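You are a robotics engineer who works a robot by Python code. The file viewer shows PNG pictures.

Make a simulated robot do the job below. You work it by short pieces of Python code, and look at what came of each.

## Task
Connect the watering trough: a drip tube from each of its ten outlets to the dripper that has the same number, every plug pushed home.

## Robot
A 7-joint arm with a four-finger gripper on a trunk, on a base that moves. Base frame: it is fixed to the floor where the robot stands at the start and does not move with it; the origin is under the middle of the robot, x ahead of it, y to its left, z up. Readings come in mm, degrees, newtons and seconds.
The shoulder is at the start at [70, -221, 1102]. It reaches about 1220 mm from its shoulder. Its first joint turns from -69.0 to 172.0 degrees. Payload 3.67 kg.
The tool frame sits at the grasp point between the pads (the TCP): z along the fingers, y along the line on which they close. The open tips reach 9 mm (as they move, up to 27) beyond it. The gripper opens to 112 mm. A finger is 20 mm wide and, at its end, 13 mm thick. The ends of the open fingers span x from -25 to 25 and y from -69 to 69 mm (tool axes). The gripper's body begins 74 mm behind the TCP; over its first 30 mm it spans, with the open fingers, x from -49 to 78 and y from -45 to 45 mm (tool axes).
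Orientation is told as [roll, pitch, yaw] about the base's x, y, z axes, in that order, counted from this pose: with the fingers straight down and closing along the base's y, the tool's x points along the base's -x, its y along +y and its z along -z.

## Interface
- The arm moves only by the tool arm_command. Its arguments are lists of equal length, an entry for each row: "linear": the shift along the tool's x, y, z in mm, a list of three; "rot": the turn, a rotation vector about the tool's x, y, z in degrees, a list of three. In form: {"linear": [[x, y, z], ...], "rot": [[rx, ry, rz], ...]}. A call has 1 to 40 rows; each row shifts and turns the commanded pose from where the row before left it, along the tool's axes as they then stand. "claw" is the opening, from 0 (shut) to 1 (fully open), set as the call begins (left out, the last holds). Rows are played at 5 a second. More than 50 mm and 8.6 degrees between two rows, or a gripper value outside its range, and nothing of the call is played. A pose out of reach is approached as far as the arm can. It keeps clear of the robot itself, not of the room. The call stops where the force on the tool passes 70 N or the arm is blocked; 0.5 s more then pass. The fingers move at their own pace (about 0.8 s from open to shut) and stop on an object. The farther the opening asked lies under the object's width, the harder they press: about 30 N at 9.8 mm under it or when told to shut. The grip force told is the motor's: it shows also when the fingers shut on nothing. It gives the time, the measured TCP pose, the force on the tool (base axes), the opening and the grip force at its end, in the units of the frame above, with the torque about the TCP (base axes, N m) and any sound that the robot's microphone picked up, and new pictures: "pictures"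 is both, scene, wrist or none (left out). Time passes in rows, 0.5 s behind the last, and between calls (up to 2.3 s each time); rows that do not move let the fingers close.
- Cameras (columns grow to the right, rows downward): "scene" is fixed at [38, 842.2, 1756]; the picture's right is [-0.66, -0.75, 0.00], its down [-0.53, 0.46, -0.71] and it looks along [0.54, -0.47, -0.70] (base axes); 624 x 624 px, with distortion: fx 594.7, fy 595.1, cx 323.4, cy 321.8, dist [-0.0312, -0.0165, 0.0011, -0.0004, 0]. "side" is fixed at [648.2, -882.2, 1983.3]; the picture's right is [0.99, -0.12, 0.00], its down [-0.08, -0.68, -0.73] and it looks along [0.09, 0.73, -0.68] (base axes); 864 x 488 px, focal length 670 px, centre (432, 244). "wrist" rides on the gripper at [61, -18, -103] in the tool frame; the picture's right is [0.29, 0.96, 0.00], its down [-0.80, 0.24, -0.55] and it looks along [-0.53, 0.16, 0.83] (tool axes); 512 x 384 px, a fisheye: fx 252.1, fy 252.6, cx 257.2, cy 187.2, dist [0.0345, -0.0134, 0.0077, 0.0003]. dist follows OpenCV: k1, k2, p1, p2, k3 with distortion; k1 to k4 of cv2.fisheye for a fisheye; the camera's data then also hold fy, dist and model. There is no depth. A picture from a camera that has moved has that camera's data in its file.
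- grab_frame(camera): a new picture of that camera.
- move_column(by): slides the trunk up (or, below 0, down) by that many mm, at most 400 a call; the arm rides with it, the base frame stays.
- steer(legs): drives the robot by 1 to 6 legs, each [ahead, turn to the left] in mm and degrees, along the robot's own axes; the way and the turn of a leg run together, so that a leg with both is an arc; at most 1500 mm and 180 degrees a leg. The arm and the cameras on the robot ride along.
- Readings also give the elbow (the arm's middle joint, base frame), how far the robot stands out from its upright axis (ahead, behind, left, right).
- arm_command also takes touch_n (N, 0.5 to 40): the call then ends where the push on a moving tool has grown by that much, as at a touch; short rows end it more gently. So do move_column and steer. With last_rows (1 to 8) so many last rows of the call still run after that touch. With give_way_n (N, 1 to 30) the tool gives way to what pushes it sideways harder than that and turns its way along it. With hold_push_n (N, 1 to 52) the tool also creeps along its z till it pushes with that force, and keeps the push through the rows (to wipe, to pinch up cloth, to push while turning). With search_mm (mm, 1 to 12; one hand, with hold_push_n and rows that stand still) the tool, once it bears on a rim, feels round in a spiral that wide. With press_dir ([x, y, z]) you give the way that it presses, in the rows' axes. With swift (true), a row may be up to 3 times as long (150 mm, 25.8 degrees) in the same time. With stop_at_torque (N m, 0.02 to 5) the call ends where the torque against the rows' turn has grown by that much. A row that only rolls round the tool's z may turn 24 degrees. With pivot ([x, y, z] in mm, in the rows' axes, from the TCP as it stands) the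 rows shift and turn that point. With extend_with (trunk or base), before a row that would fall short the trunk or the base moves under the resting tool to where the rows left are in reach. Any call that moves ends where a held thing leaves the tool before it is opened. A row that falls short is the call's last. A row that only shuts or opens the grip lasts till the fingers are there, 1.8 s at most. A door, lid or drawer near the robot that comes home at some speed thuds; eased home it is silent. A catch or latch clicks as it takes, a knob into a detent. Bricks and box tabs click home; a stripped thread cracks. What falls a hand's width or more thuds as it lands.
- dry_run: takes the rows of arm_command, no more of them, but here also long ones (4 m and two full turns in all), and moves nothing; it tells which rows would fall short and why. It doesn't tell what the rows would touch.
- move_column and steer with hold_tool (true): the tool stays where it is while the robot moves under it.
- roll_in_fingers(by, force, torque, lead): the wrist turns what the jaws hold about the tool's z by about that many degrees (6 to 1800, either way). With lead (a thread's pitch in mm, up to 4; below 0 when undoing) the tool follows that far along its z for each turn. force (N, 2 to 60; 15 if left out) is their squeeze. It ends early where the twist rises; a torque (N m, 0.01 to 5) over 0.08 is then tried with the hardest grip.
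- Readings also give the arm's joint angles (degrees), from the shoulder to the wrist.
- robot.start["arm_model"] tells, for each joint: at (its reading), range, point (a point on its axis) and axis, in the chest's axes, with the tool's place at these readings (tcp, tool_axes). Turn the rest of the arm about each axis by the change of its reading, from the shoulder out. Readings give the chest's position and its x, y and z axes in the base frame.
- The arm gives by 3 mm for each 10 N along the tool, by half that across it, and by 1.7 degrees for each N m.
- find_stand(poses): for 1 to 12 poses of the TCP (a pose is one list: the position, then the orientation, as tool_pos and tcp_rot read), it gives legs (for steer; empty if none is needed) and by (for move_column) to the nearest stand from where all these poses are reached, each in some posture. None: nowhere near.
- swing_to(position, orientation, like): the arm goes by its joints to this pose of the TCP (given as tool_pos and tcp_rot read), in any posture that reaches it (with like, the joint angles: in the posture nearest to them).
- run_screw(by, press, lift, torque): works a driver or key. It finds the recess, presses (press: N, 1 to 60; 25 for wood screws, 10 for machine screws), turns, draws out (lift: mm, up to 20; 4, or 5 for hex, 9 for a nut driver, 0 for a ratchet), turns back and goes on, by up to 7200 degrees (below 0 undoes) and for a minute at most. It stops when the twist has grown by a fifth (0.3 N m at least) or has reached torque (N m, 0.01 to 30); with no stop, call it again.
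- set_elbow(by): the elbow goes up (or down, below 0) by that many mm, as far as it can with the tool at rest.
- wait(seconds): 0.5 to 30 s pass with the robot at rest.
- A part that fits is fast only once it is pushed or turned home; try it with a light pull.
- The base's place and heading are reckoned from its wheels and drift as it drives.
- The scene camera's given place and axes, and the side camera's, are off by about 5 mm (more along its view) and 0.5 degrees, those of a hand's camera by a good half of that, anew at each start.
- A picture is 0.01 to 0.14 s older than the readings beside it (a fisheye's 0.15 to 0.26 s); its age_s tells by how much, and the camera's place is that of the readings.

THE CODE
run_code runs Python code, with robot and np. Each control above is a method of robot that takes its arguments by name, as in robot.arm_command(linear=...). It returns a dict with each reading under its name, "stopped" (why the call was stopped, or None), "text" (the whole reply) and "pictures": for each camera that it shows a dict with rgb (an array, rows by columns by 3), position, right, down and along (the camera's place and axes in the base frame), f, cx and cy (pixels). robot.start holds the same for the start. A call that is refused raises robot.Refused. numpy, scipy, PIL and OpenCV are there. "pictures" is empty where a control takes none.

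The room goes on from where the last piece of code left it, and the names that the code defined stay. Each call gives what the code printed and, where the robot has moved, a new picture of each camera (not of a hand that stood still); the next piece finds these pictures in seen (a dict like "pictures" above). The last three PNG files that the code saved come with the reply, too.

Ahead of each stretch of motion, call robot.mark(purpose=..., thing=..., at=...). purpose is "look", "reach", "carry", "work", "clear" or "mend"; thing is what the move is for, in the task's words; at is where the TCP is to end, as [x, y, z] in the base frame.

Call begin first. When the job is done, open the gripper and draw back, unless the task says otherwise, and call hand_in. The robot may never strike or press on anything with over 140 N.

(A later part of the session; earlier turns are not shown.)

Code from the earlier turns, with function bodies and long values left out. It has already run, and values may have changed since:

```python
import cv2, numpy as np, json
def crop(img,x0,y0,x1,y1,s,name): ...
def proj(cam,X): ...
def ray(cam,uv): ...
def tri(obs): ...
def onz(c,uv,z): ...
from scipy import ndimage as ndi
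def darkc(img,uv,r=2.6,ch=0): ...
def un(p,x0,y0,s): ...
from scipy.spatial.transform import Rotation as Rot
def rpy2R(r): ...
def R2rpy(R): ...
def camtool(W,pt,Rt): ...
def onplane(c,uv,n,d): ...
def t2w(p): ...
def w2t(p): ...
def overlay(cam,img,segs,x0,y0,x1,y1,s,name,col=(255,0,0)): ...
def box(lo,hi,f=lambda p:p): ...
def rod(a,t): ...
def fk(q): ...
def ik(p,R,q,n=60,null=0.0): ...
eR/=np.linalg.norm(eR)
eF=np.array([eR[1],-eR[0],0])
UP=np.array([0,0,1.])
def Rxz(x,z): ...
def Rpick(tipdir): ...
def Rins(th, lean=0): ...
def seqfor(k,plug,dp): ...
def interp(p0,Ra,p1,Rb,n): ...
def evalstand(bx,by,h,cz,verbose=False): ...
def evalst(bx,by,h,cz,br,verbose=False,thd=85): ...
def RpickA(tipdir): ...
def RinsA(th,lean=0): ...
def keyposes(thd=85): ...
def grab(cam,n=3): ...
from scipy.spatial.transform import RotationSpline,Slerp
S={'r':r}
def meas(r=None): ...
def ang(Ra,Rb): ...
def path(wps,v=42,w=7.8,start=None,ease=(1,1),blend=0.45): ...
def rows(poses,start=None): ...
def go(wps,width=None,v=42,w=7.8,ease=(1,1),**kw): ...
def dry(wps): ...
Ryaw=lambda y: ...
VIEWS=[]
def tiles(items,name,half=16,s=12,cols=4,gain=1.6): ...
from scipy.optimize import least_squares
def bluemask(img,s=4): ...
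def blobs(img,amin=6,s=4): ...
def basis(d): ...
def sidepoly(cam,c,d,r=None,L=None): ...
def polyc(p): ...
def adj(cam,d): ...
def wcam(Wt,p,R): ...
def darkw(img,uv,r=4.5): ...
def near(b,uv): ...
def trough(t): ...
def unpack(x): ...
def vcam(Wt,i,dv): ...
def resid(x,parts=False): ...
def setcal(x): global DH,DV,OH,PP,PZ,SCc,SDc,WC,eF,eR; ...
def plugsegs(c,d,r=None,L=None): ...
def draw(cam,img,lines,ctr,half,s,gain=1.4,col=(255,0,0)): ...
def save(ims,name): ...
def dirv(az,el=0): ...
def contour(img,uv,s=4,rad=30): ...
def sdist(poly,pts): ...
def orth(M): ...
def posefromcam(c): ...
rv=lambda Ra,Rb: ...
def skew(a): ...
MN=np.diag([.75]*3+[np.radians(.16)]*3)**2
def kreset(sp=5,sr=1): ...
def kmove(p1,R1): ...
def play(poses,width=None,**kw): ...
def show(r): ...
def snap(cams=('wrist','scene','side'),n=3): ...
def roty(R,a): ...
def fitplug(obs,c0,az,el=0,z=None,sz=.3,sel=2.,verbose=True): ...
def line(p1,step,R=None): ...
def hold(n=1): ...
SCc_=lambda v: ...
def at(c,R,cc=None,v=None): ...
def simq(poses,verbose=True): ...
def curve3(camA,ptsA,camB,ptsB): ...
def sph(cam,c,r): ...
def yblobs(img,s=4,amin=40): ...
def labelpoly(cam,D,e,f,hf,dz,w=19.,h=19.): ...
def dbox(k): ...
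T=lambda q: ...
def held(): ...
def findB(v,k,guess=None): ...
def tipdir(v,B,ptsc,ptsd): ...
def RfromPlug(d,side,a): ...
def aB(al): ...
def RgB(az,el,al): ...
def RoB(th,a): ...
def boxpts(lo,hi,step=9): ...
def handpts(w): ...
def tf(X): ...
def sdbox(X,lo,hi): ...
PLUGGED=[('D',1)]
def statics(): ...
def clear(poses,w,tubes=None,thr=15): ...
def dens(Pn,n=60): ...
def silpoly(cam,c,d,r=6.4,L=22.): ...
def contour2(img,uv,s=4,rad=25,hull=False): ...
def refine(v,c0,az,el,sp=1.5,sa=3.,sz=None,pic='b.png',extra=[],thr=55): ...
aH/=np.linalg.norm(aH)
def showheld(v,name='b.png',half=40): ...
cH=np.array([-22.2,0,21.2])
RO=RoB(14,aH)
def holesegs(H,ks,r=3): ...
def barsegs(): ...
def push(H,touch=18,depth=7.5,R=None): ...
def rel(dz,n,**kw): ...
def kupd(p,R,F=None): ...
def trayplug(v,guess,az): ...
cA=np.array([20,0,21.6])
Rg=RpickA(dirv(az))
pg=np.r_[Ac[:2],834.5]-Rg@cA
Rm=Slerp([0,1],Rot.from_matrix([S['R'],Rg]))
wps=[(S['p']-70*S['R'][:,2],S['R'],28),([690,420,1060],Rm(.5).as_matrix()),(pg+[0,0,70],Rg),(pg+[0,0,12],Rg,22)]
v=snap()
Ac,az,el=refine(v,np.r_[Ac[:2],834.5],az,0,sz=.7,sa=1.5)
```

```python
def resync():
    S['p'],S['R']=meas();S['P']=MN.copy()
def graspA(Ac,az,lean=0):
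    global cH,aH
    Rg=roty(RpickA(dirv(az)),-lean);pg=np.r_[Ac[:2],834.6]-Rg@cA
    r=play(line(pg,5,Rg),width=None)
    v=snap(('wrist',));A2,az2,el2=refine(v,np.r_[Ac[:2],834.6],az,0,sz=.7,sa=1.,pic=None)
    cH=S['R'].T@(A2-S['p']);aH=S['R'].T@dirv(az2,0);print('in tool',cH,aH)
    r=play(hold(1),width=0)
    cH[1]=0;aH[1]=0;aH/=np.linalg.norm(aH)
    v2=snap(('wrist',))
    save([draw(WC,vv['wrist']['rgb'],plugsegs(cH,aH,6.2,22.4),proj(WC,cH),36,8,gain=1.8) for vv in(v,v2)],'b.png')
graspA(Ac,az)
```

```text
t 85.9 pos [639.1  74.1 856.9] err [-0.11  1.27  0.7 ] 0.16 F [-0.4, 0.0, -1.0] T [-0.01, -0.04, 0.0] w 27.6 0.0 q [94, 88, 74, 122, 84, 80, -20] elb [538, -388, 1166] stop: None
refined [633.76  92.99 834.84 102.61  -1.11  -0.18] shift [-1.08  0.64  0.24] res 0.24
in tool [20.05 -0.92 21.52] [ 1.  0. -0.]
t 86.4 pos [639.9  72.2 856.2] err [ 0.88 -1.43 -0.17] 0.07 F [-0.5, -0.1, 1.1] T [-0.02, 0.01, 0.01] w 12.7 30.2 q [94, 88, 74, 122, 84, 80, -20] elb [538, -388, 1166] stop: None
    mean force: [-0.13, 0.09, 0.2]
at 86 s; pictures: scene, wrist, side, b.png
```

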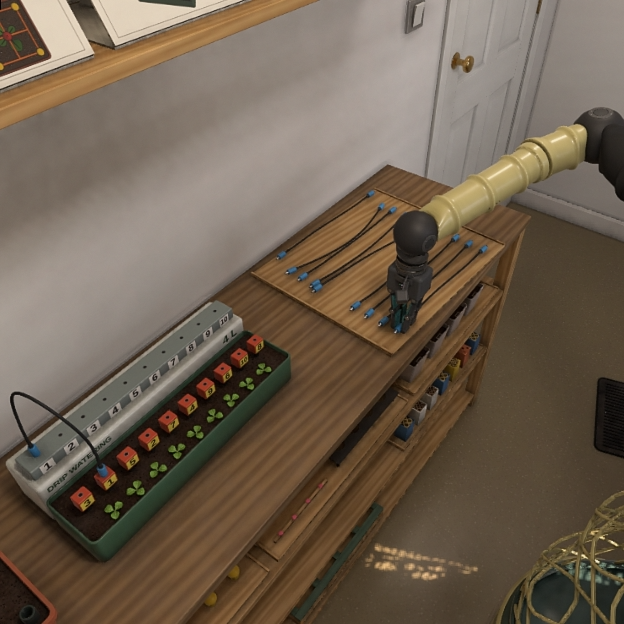

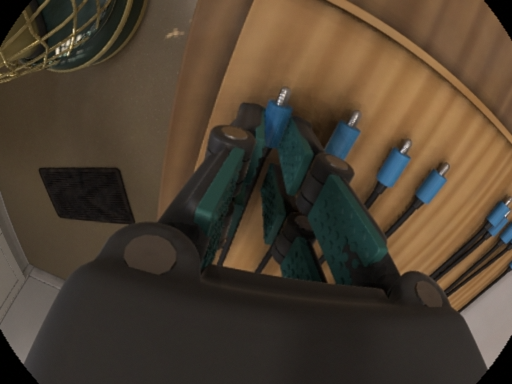

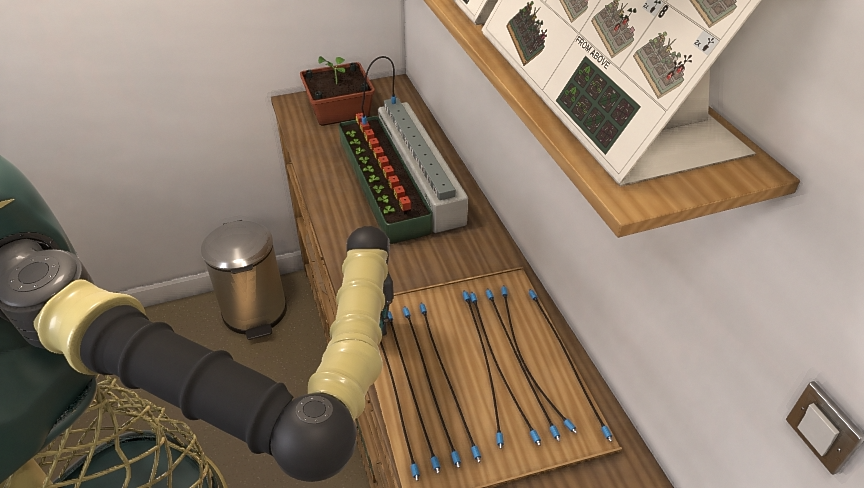

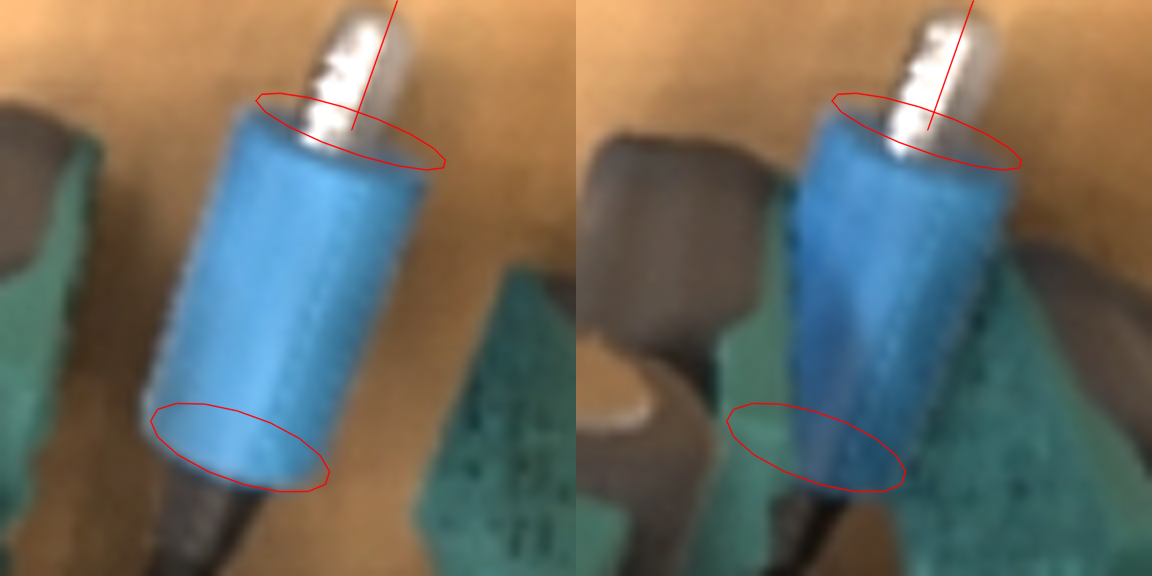

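```python
C0=np.r_[DH.mean(0)[:2],0]
def wf(r_,f_,z_): return C0+r_*eR+f_*eF+z_*UP
def RoA(th,a): return RfromPlug(-UP,RinsA(th)[:,1],a)
def pics(v):
    crop(v['scene']['rgb'],0,260,400,624,3,'a.png');crop(v['side']['rgb'],250,30,520,300,4,'b.png')
def dview(v,k,name='c.png'):
    p,R=v['est'];save([draw(v['wc'],v['wrist']['rgb'],sum([dbox(j) for j in range(max(0,k-1),min(10,k+2))],[])+plugsegs(p+R@cH,R@aH,6.2,22.4),(290,90),125,4,gain=1.7)],name)
k=3;RD=RoA(82,aH);Rm=Slerp([0,1],Rot.from_matrix([S['R'],RD]));rk=tf(DH[k])[0]
print(tf(held()))
wps=[at(held()+[0,15,45],S['R'],v=25),at(wf(270,150,960),Rm(.5).as_matrix()),at(wf(rk+25,135,975),RD),at(DH[k]+30*eF+[0,0,42],RD,v=28),at(DH[k]+[0,0,30],RD,v=16)]
clear(path(wps,v=34),13);simq(path(wps));dry(wps)
robot.mark(purpose='carry',thing='drip tube, first plug to dripper 2',at=[float(t) for t in DH[k]+[0,0,11]-RD@cH])
r=go(wps,v=34)
v=snap();pics(v);dview(v,k)
```

```text
[483.32 170.22 834.75]
clear(27 rows): {('fing', 'table'): (8.7, 0)}
min [ 95.   5.  32.  88.  28.  81. -40.] max [116.  87.  76. 127.  86. 104. -17.] err 1.1368683772161603e-15
every row is in reach
t 92.3 pos [662.1 659.5 977.1] err [-1.28 -1.9   2.17] 0.12 F [0.8, -0.1, -0.7] T [0.01, 0.0, 0.02] w 12.7 30.1 q [110, 7, 32, 88, 28, 84, -40] elb [490, 254, 1326] stop: None
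at 92 s; pictures: scene, wrist, side, a.png, b.png, c.png
```

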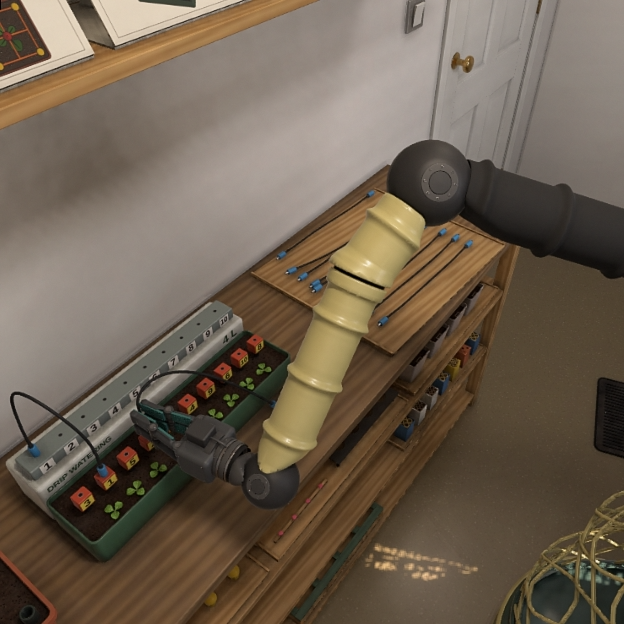

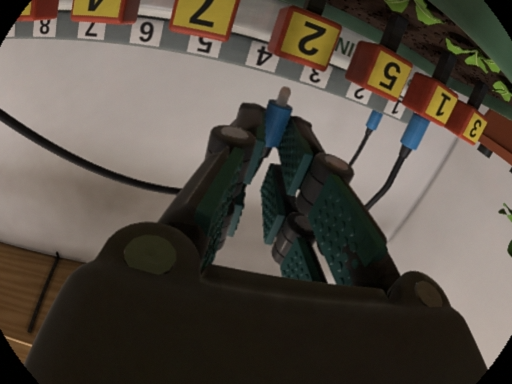

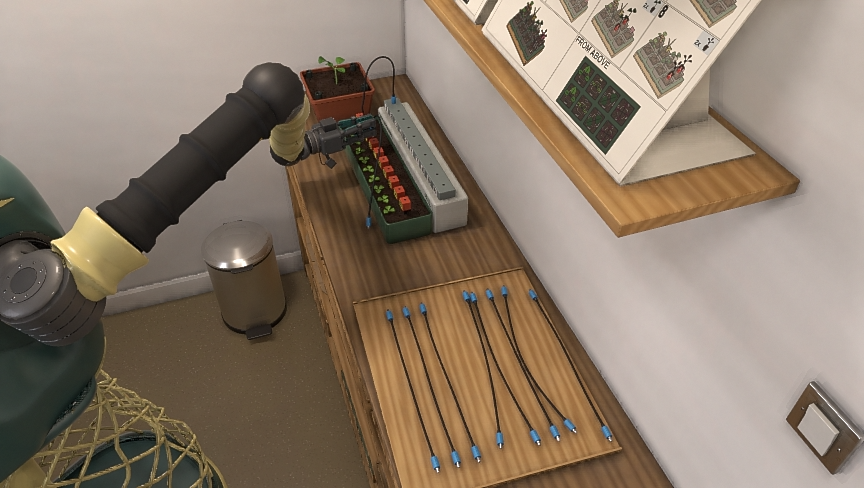

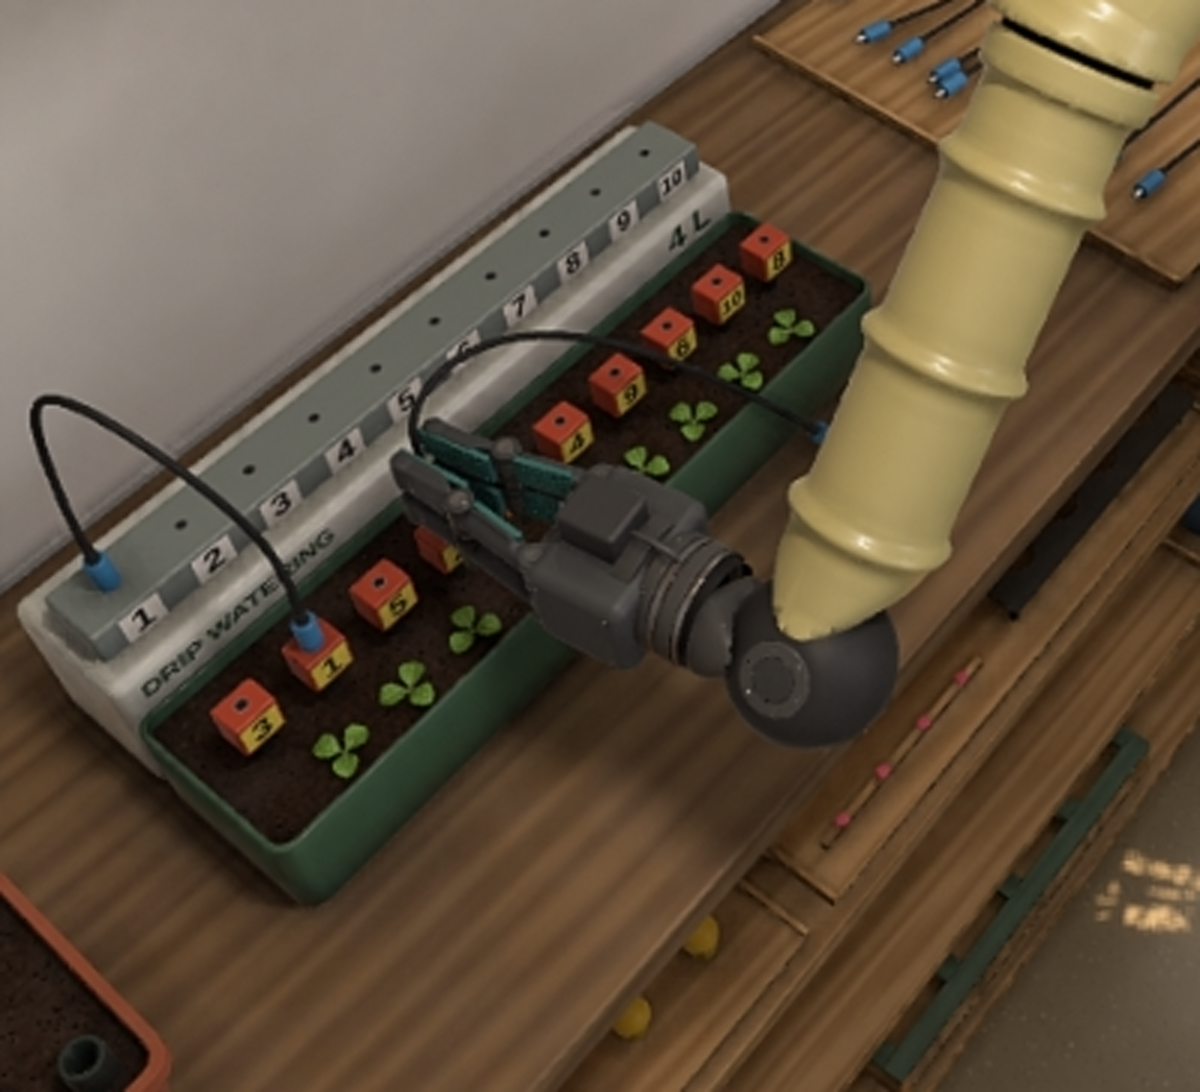

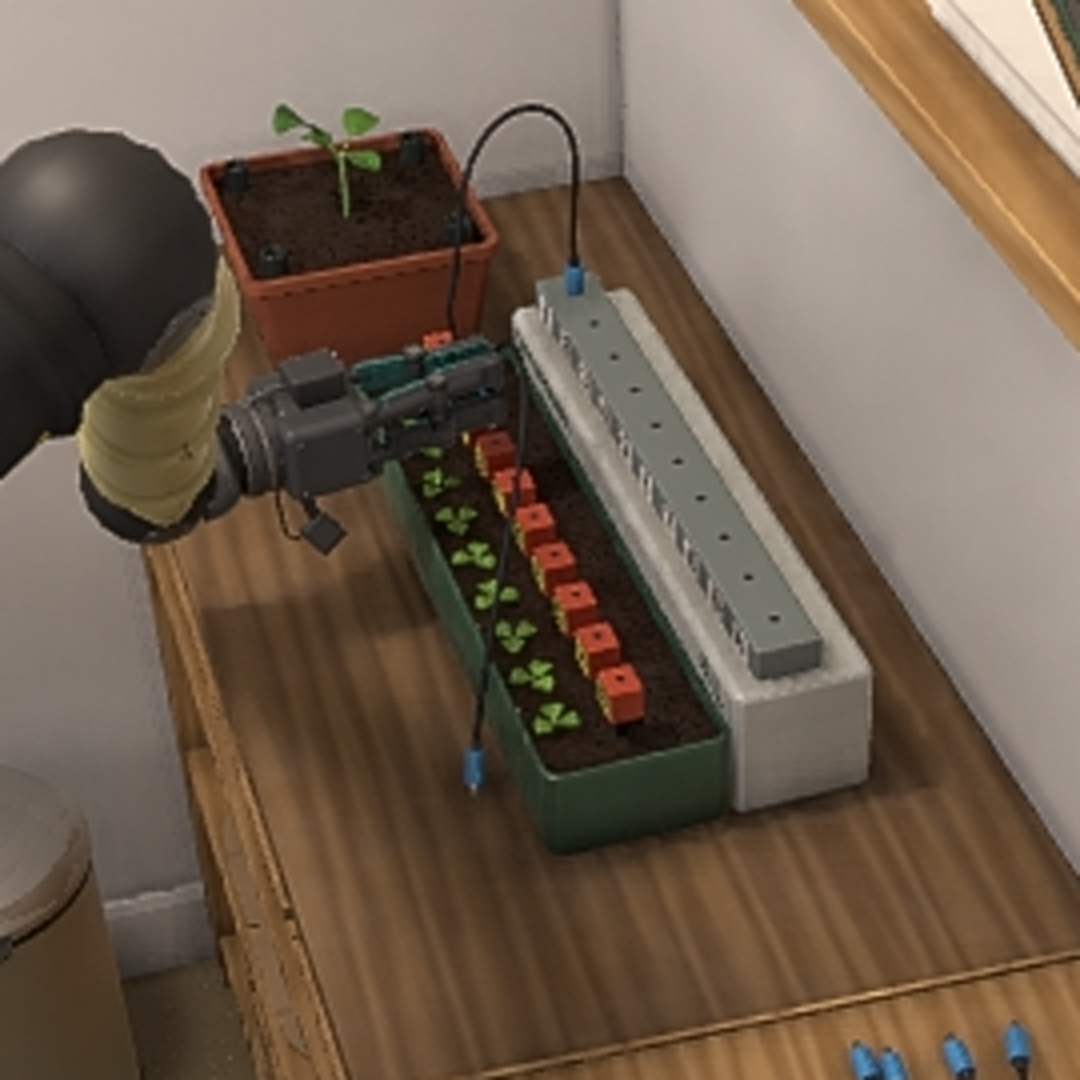

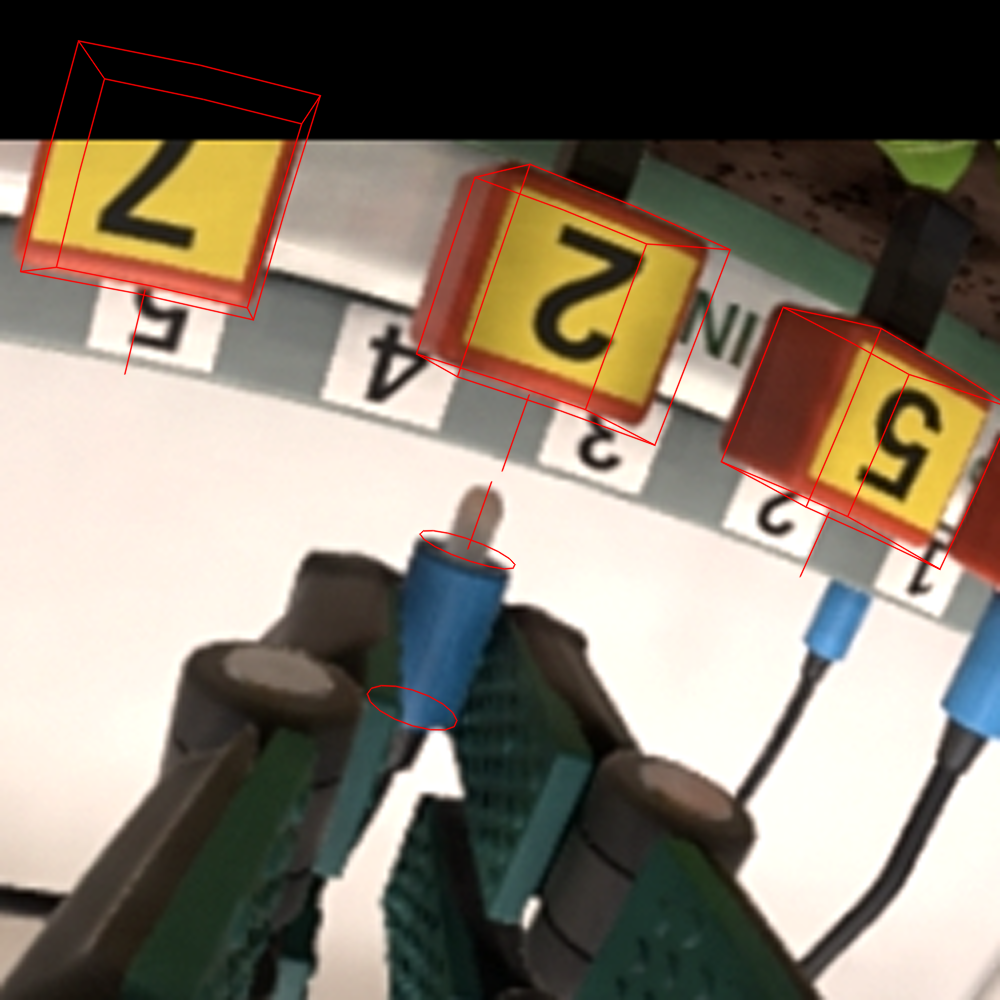

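```python
LAB=[12.,12.,19.6,19.4]
def dfit(v,k,free=False,verbose=True):
    cam=wcam(WC,*v['est']);img=v['wrist']['rgb'];s=4
    a=cv2.resize(img.astype(np.float32),None,fx=s,fy=s,interpolation=cv2.INTER_CUBIC);R_,G_,B_=a[...,0],a[...,1],a[...,2]
    m=ndi.binary_opening((G_>0.6*R_)&(G_<1.0*R_)&(B_<0.55*G_)&(G_>40),iterations=2);obs=[]
    for j in range(max(0,k-2),min(10,k+3)):
        P_=labelpoly(cam,DH[j],eR,eF,*LAB);mm=np.zeros(m.shape,np.uint8);cv2.fillPoly(mm,[((P_+.5)*s).astype(np.int32)],1)
        mm=ndi.binary_dilation(mm,iterations=24)&m
        if mm.sum()<150*s*s:continue
        ys,xs=np.nonzero(mm);h=cv2.convexHull(np.c_[xs,ys].astype(np.int32));hm=np.zeros(m.shape,np.uint8);cv2.fillPoly(hm,[h],1)
        c=max(cv2.findContours(hm,cv2.RETR_EXTERNAL,cv2.CHAIN_APPROX_NONE)[0],key=len)[::8,0,:];c=(c+.5)/s-.5;c=c[(c[:,1]>2)&(c[:,0]>2)&(c[:,0]<509)]
        obs.append((j,c))
    def f(p):
        Rz=Rot.from_rotvec(np.radians(p[3:6])).as_matrix();c=dict(cam);ctr=DH[k]
        c['position']=ctr+Rz@(cam['position']-ctr)-p[:3]
        for kk in('right','down','along'):c[kk]=Rz@cam[kk]
        return np.concatenate([sdist(labelpoly(c,DH[j],eR,eF,LAB[0],LAB[1],LAB[2]+p[6],LAB[3]+p[7]),ct)/1.5 for j,ct in obs]+[p[:3]/2.5,p[3:6]/.25,p[6:8]/(2 if free else .15)])
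    s_=least_squares(f,np.zeros(8),loss='cauchy',f_scale=.7);p=s_.x
    if verbose:print('labels',[j for j,_ in obs],'offset right %.2f front %.2f up %.2f'%(p[:3]@eR,p[:3]@eF,p[2]),p[3:],'res',np.median(np.abs(s_.fun*1.5)).round(2))
    return p[:3]
iv=[i for i,vv in enumerate(VIEWS) if 'wc' in vv and abs(vv['est'][0][1]-751)<3 and vv['est'][0][2]>955]
for i in iv: print(i,VIEWS[i]['est'][0]);dfit(VIEWS[i],1,True)
t=dfit(v,3,True)
b=near(blobs(v['side']['rgb']),un((472,768),250,30,4));print(tf(onz(SDc,b[:2],834)))
```

```text
8 [641.45 751.58 967.74]
labels [0, 1, 2, 3] offset right 0.12 front -2.68 up -0.64 [ 0.03  0.01 -0.06  2.85 -0.9 ] res 0.14
9 [642.   751.63 958.35]
labels [0, 1, 2, 3] offset right 0.36 front -2.30 up 0.53 [ 0.11  0.01  0.01  2.77 -0.97] res 0.14
labels [1, 2, 3, 4, 5] offset right 0.86 front -1.85 up -0.66 [ 0.21  0.02  0.1   2.51 -0.96] res 0.18
[154.37  85.63 834.  ]
at 92 s; pictures: none, as the robot has not moved
```

```python
LAB=[10.7,12.,22.3,18.5]
robot.mark(purpose='mend',thing='loose end of the drip tube',at=[float(t) for t in at(wf(-15,290,1020),RD)[0]])
wps=[at(wf(-15,290,1020),RD)];simq(path(wps));dry(wps)
r=go(wps,v=32)
robot.mark(purpose='carry',thing='drip tube, first plug to dripper 2',at=[float(t) for t in DH[k]+[0,0,11]-RD@cH])
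r=go([at(DH[k]+50*eF+[0,0,42],RD),at(DH[k]+[0,0,27],RD,v=18)],v=34)
v=snap();pics(v);dview(v,k);t=dfit(v,k)
print([tf(b) for b in findB(v,k)])
```

```text
min [111.  -2.  33.  90.  28.  85. -40.] max [123.   7.  41. 119.  46. 109. -29.] err 9.473903143468002e-16
every row is in reach
t 94.9 pos [ 391.5  548.2 1038.7] err [-0.05  1.34 -1.34] 0.12 F [-0.1, -0.2, -0.7] T [0.03, 0.01, 0.01] w 12.7 29.4 q [127, -8, 36, 119, 52, 103, -23] elb [338, 295, 1464] stop: None
t 97.8 pos [664.  660.5 974.8] err [ 0.62 -0.9   2.87] 0.21 F [0.2, 0.1, 0.8] T [0.01, -0.01, 0.01] w 12.7 29.4 q [114, -2, 21, 88, 36, 78, -31] elb [424, 297, 1359] stop: None
labels [1, 2, 3, 4, 5] offset right 1.21 front -0.75 up 0.18 [ 0.21  0.03 -0.07  0.29 -0.03] res 0.13
[]
at 98 s; pictures: scene, wrist, side, a.png, b.png, c.png
```

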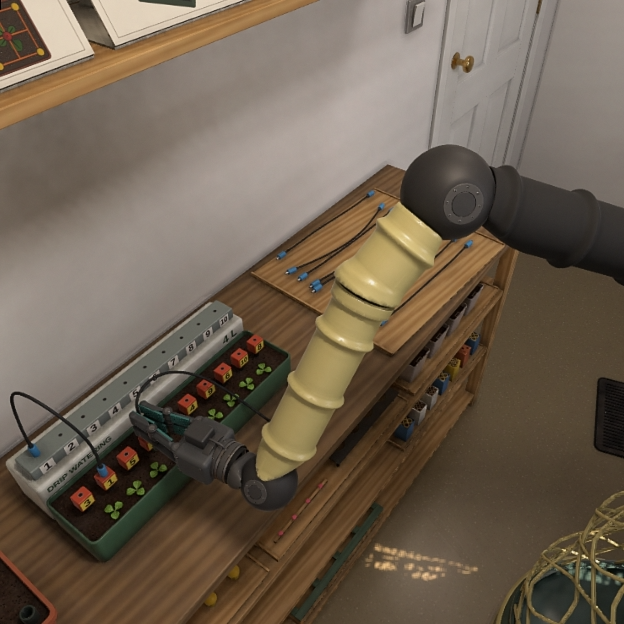

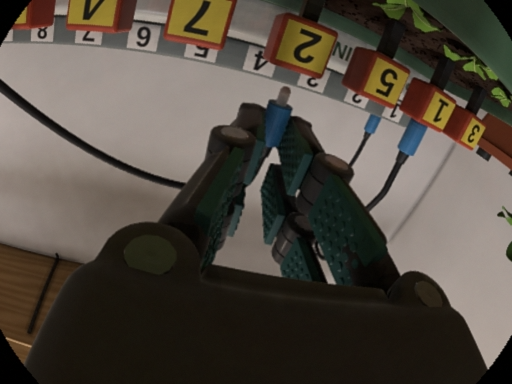

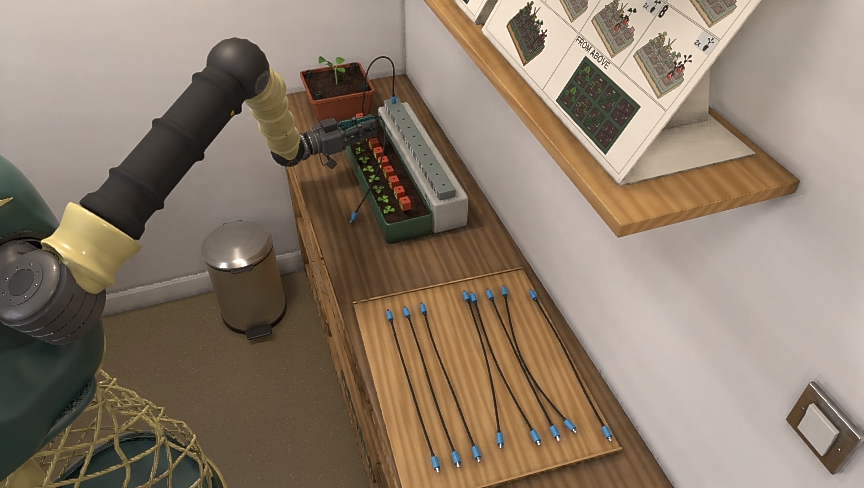

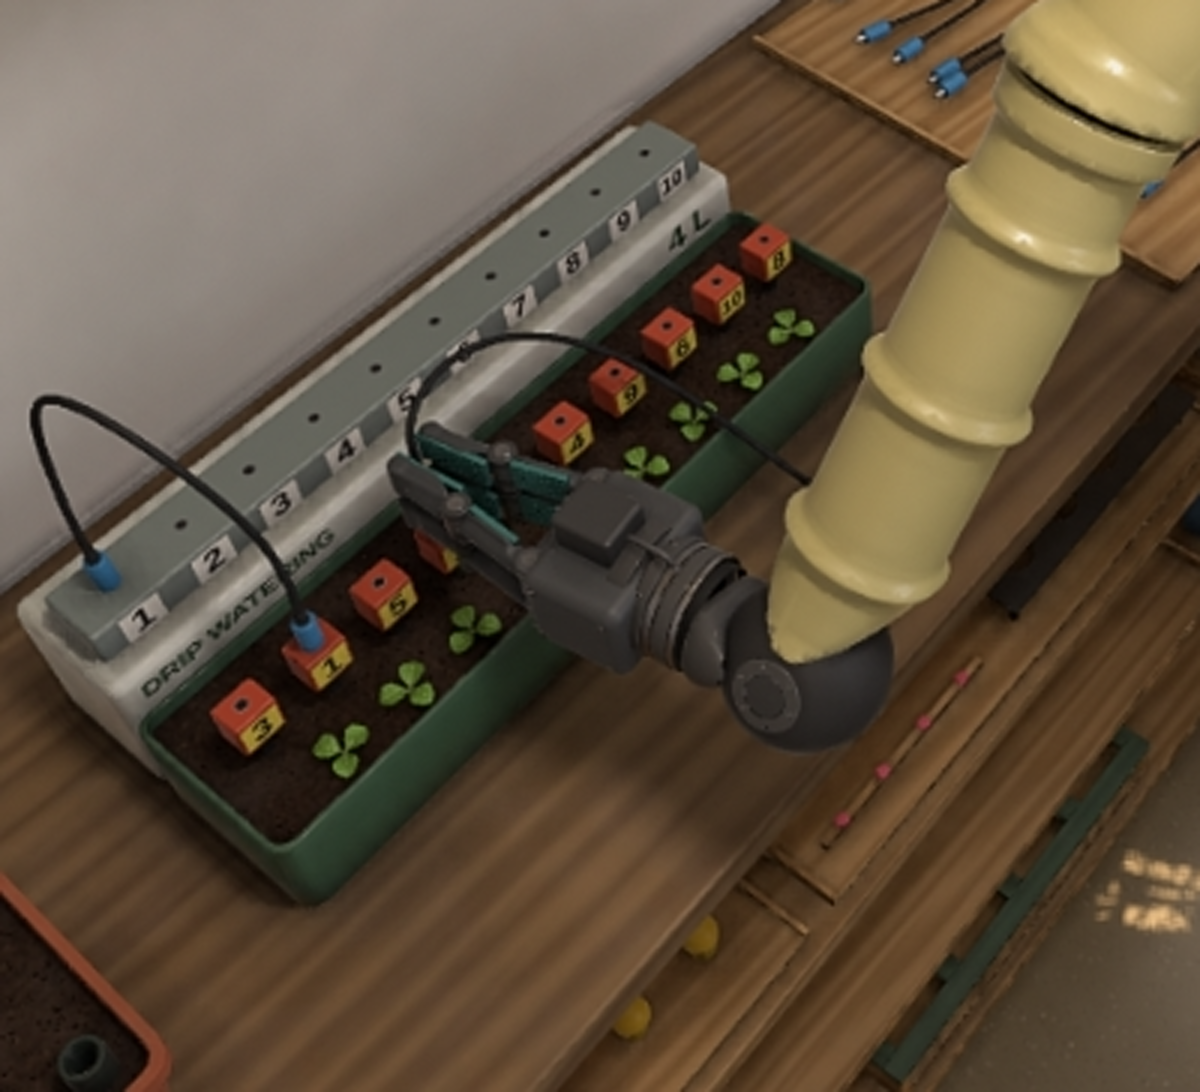

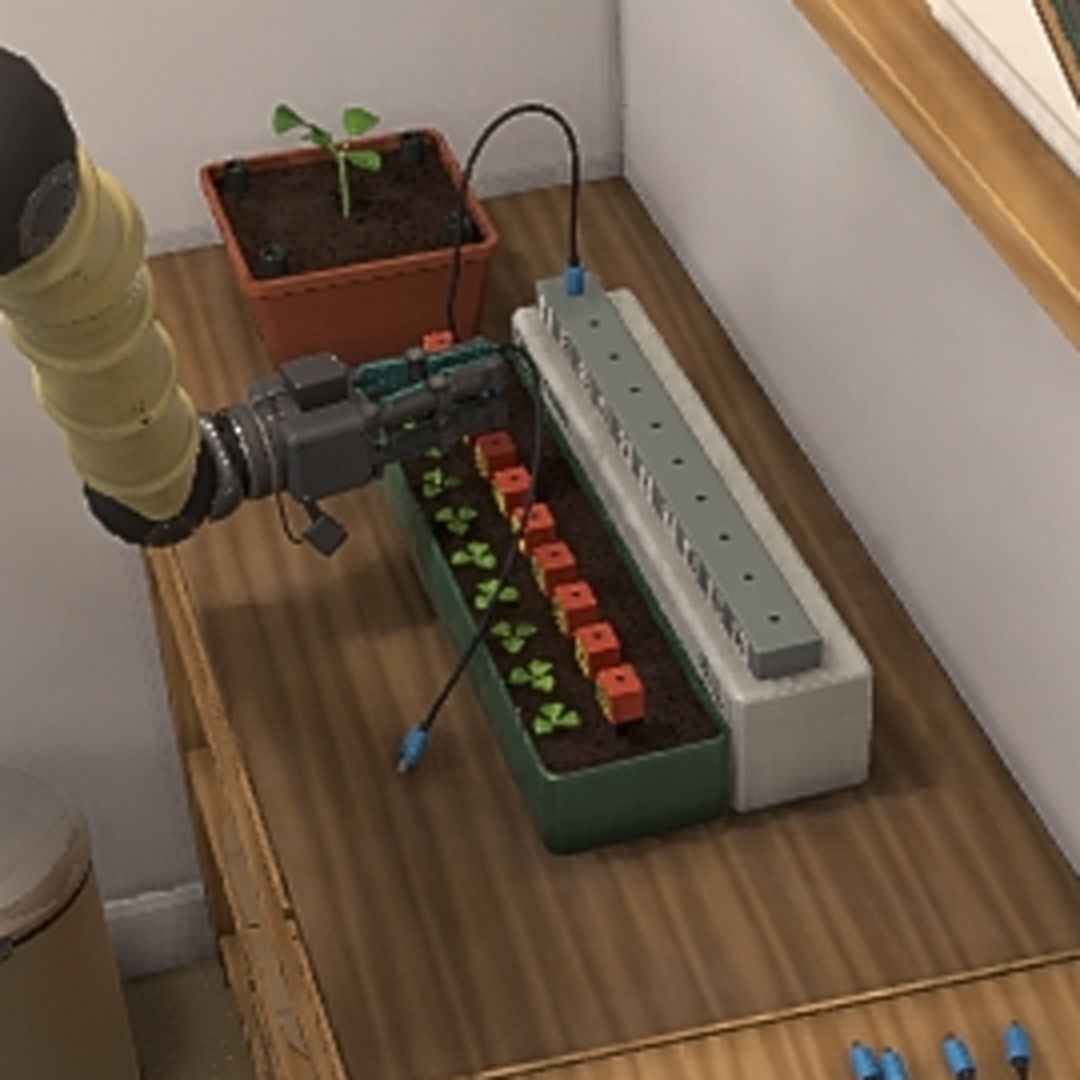

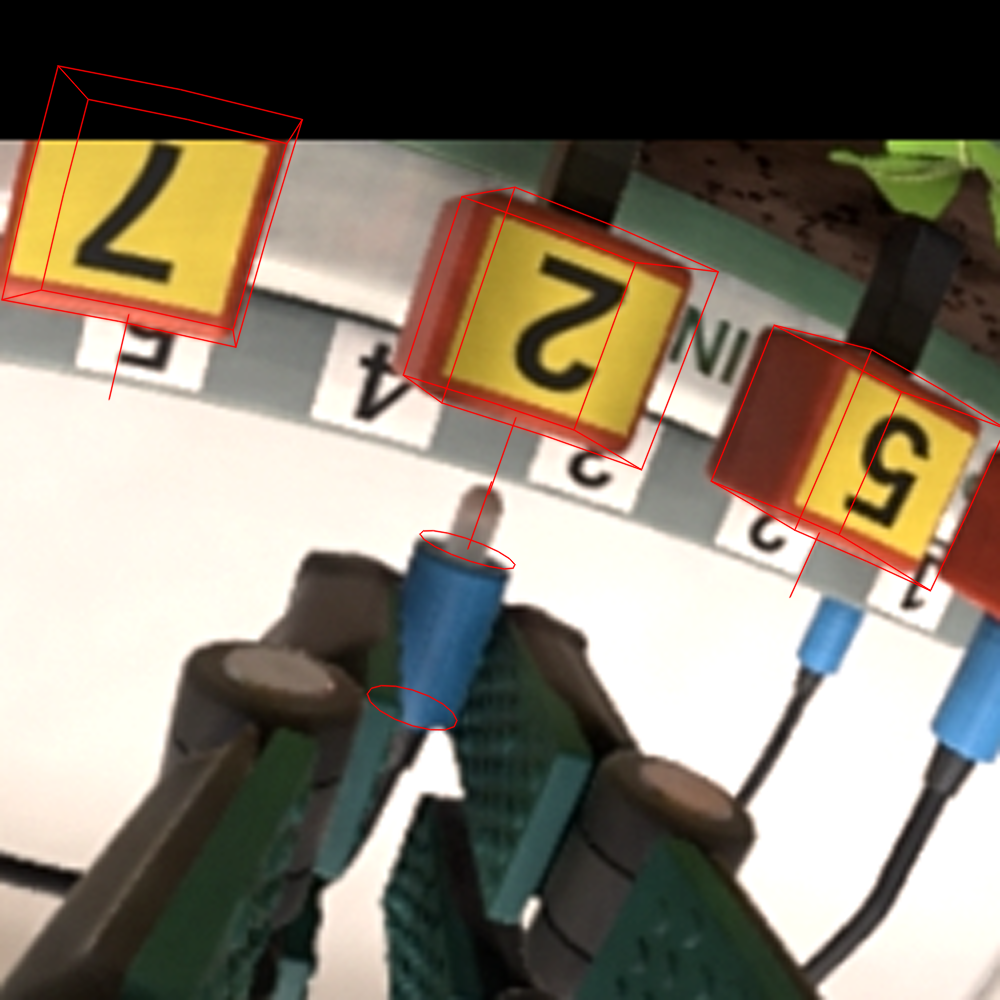

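```python
robot.mark(purpose='work',thing='plug into dripper 2',at=[float(q) for q in DH[k]+[0,0,11]-RD@cH])
r=push(DH[k]+t-0.4*eR,touch=18,depth=3,R=S['R'])
```

```text
t 100.6 pos [664.1 662.2 954.7] err [-0.17  1.47  6.62] 0.88 F [-0.4, -0.4, 16.0] T [0.1, -0.36, 0.01] w 12.7 29.9 q [112, -2, 20, 86, 36, 79, -30] elb [427, 304, 1342] stop: None
    heard: snap
plug centre: right -1.6 front -0.4 up 10.0 F right 0.3 front 0.5 up 16.0
at 101 s; pictures: scene, wrist, side
```

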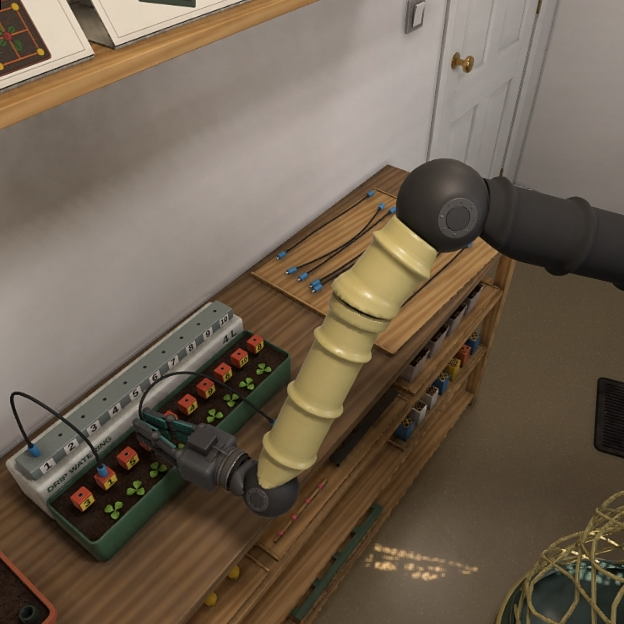

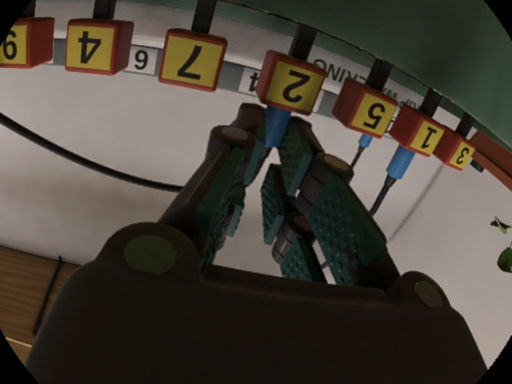

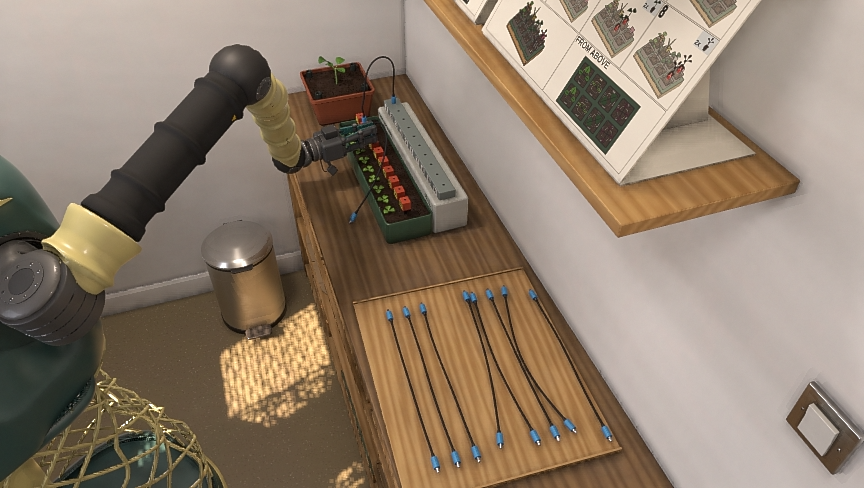

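```python
def pulltest(extra=2.6):
    z0=meas()[0][2];dz=meas()[0][2]-S['p'][2]+extra
    r=play([(S['p']+np.array([0,0,dz*(i+1)/3]),S['R']) for i in range(3)]);print('pull %.1f N, rose %.1f'%(-r['ft_force'][2],meas()[0][2]-z0));return r
def release(w=28):
    r=play(hold(1),width=w);resync();return r
r=pulltest();PLUGGED.append(('D',k))
robot.mark(purpose='clear',thing='plug in dripper 2',at=[float(q) for q in S['p']+100*eF+[0,0,45]])
release()
b=near(blobs(seen['side']['rgb']),(353,217));Bg=onz(SDc,b[:2],834);print(Bg,tf(Bg))
robot.mark(purpose='reach',thing='loose plug of tube 2',at=[float(q) for q in Bg+[0,0,28]])
Rg=RgB(-130,-40,60)
Rm=Slerp([0,1],Rot.from_matrix([S['R'],Rg]));print(ang(S['R'],Rg),Rm(.5).as_matrix())
wps=[(S['p']-40*S['R'][:,2]+[0,0,4],S['R'],28),(wf(20,150,1005),Rm(.55).as_matrix())]
clear(path(wps),30);simq(path(wps+[(Bg+[0,0,80],Rg)]))
r=go(wps,ease=(1,1))
v=snap();pics(v);print([tf(b) for b in findB(v,k)])
```

```text
t 101.6 pos [664.6 662.4 955.2] err [ 0.33  1.67 -2.1 ] 0.21 F [-0.8, 0.8, -4.1] T [-0.02, 0.1, 0.02] w 12.7 29.8 q [113, -2, 20, 87, 36, 78, -30] elb [429, 302, 1347] stop: None
pull 4.1 N, rose 0.5
t 102.7 pos [664.3 660.9 955.2] err [ 0.    0.12 -2.1 ] 0.14 F [0.0, 0.0, 0.7] T [-0.03, 0.04, 0.0] w 27.7 0.0 q [113, -2, 20, 87, 36, 78, -30] elb [430, 303, 1346] stop: None
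    mean force: [-0.75, 0.06, -1.29]
[609.17 457.6  834.  ] [121.59 117.73 834.  ]
161.03578081886846 [[-0.11  0.63  0.77]
 [ 0.86  0.44 -0.25]
 [-0.5   0.64 -0.59]]
clear(15 rows): {('fing', 'd2'): (8.2, 0), ('fing', 'd3'): (5.3, 0), ('fing', 'd4'): (6.3, 0), ('fing', 'plugD3'): (7.6, 1)}
min [112.  -2.  21.  88.  36.  61. -31.] max [117.  42.  55. 101.  94.  96.  53.] err 1.1368683772161603e-15
t 106.2 pos [ 556.6  550.4 1006.4] err [0.61 0.42 1.4 ] 0.35 F [-0.4, -0.4, 0.1] T [-0.01, -0.02, -0.02] w 27.7 0.0 q [114, 16, 54, 93, 80, 97, 14] elb [521, 191, 1363] stop: None
[]
at 106 s; pictures: scene, wrist, side, a.png, b.png
```

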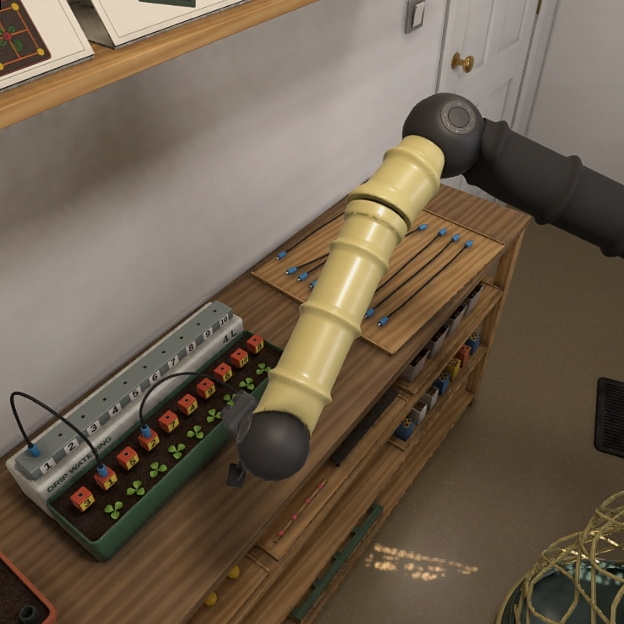

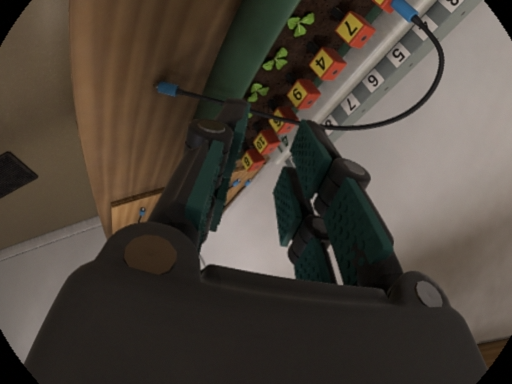

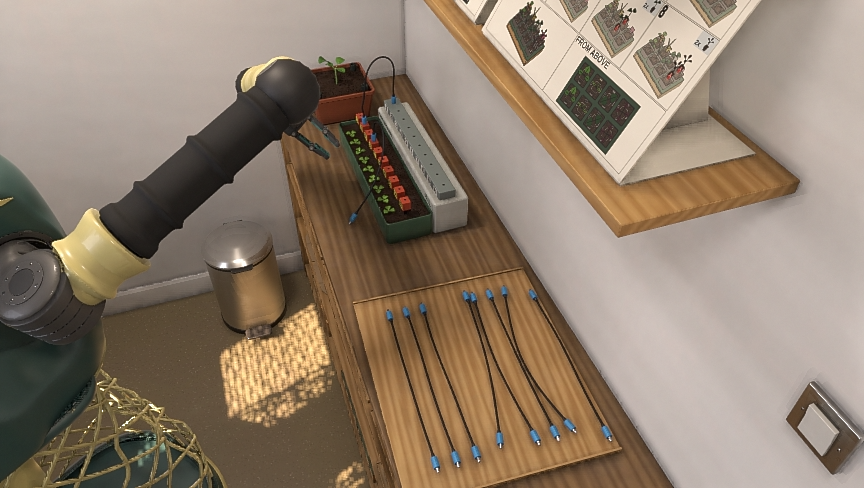

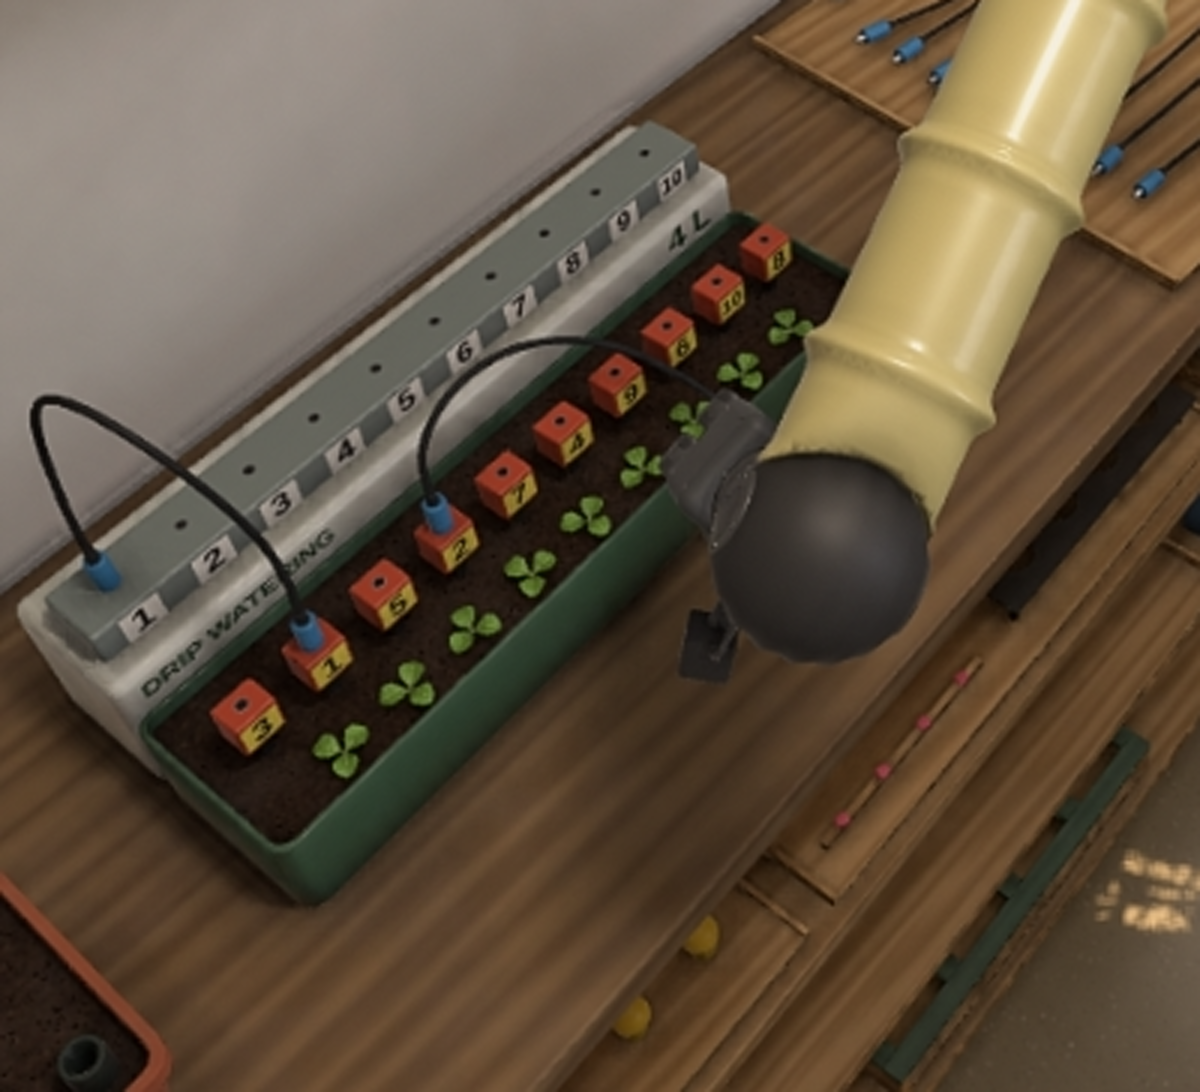

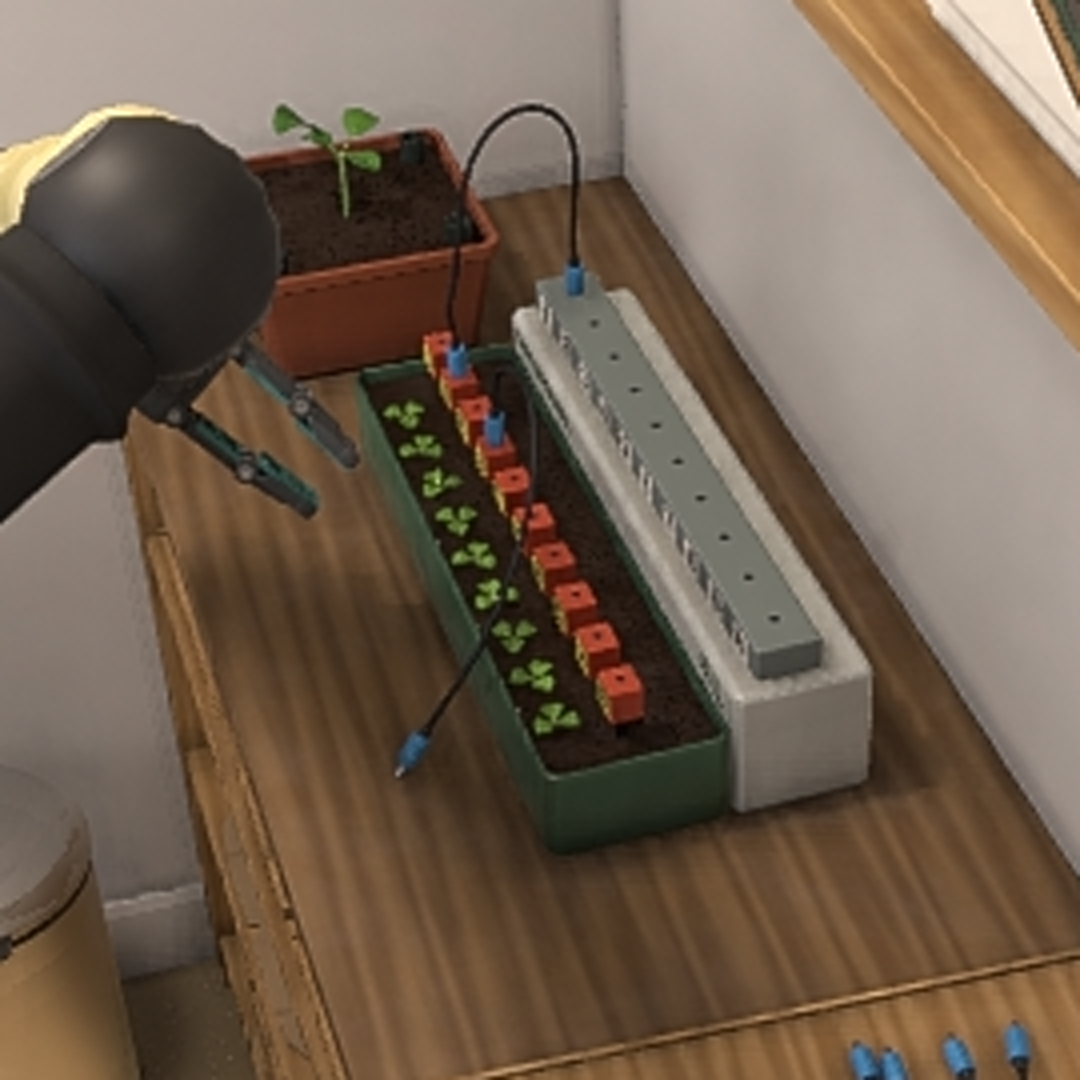

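```python
def camsof(v): return [(c,v[n]['rgb'],n) for c,n in((SCc,'scene'),(SDc,'side'),(v.get('wc'),'wrist')) if n in v]
def locB(v,guess,az,el,use=('scene','side','wrist'),pic='b.png'):
    obs=[]
    for c,im,n in camsof(v):
        if n not in use:continue
        b=blobs(im,8)
        if not len(b):continue
        uv=proj(c,guess);bb=near(b,uv);exp=polyc(sidepoly(c,guess,dirv(az,el)))[1]
        if np.hypot(*(bb[:2]-uv))<(25 if n=='wrist' else 10) and bb[2]>0.55*exp: obs.append((c,im,n,bb))
    print('seen by',[o[2] for o in obs])
    X=tri([(o[0],o[3][:2]) for o in obs])[0] if len(obs)>1 else onz(obs[0][0],obs[0][3][:2],guess[2])
    p=fitplug([(o[0],o[1],1) for o in obs],X,az,el,sel=15,z=X[2] if len(obs)<2 else None)
    if pic:save([draw(c,im,plugsegs(p[:3],dirv(p[3],p[4]))+[np.array([p[:3],p[:3]-60*dirv(p[3],p[4])])],proj(c,p[:3]),30,8) for c,im,n,_ in obs],pic)
    print('trough coords',tf(p[:3]),'tip z',p[2]+20*dirv(p[3],p[4])[2])
    return p[:3],p[3],p[4]
Bc,az,el=locB(v,Bg,-130,-40)
```

```text
seen by ['side', 'wrist']
plug [ 610.66  455.03  836.91 -122.76  -45.02] res 0.79 91
trough coords [124.42 116.83 836.91] tip z 822.7615569031094
at 106 s; pictures: b.png
```

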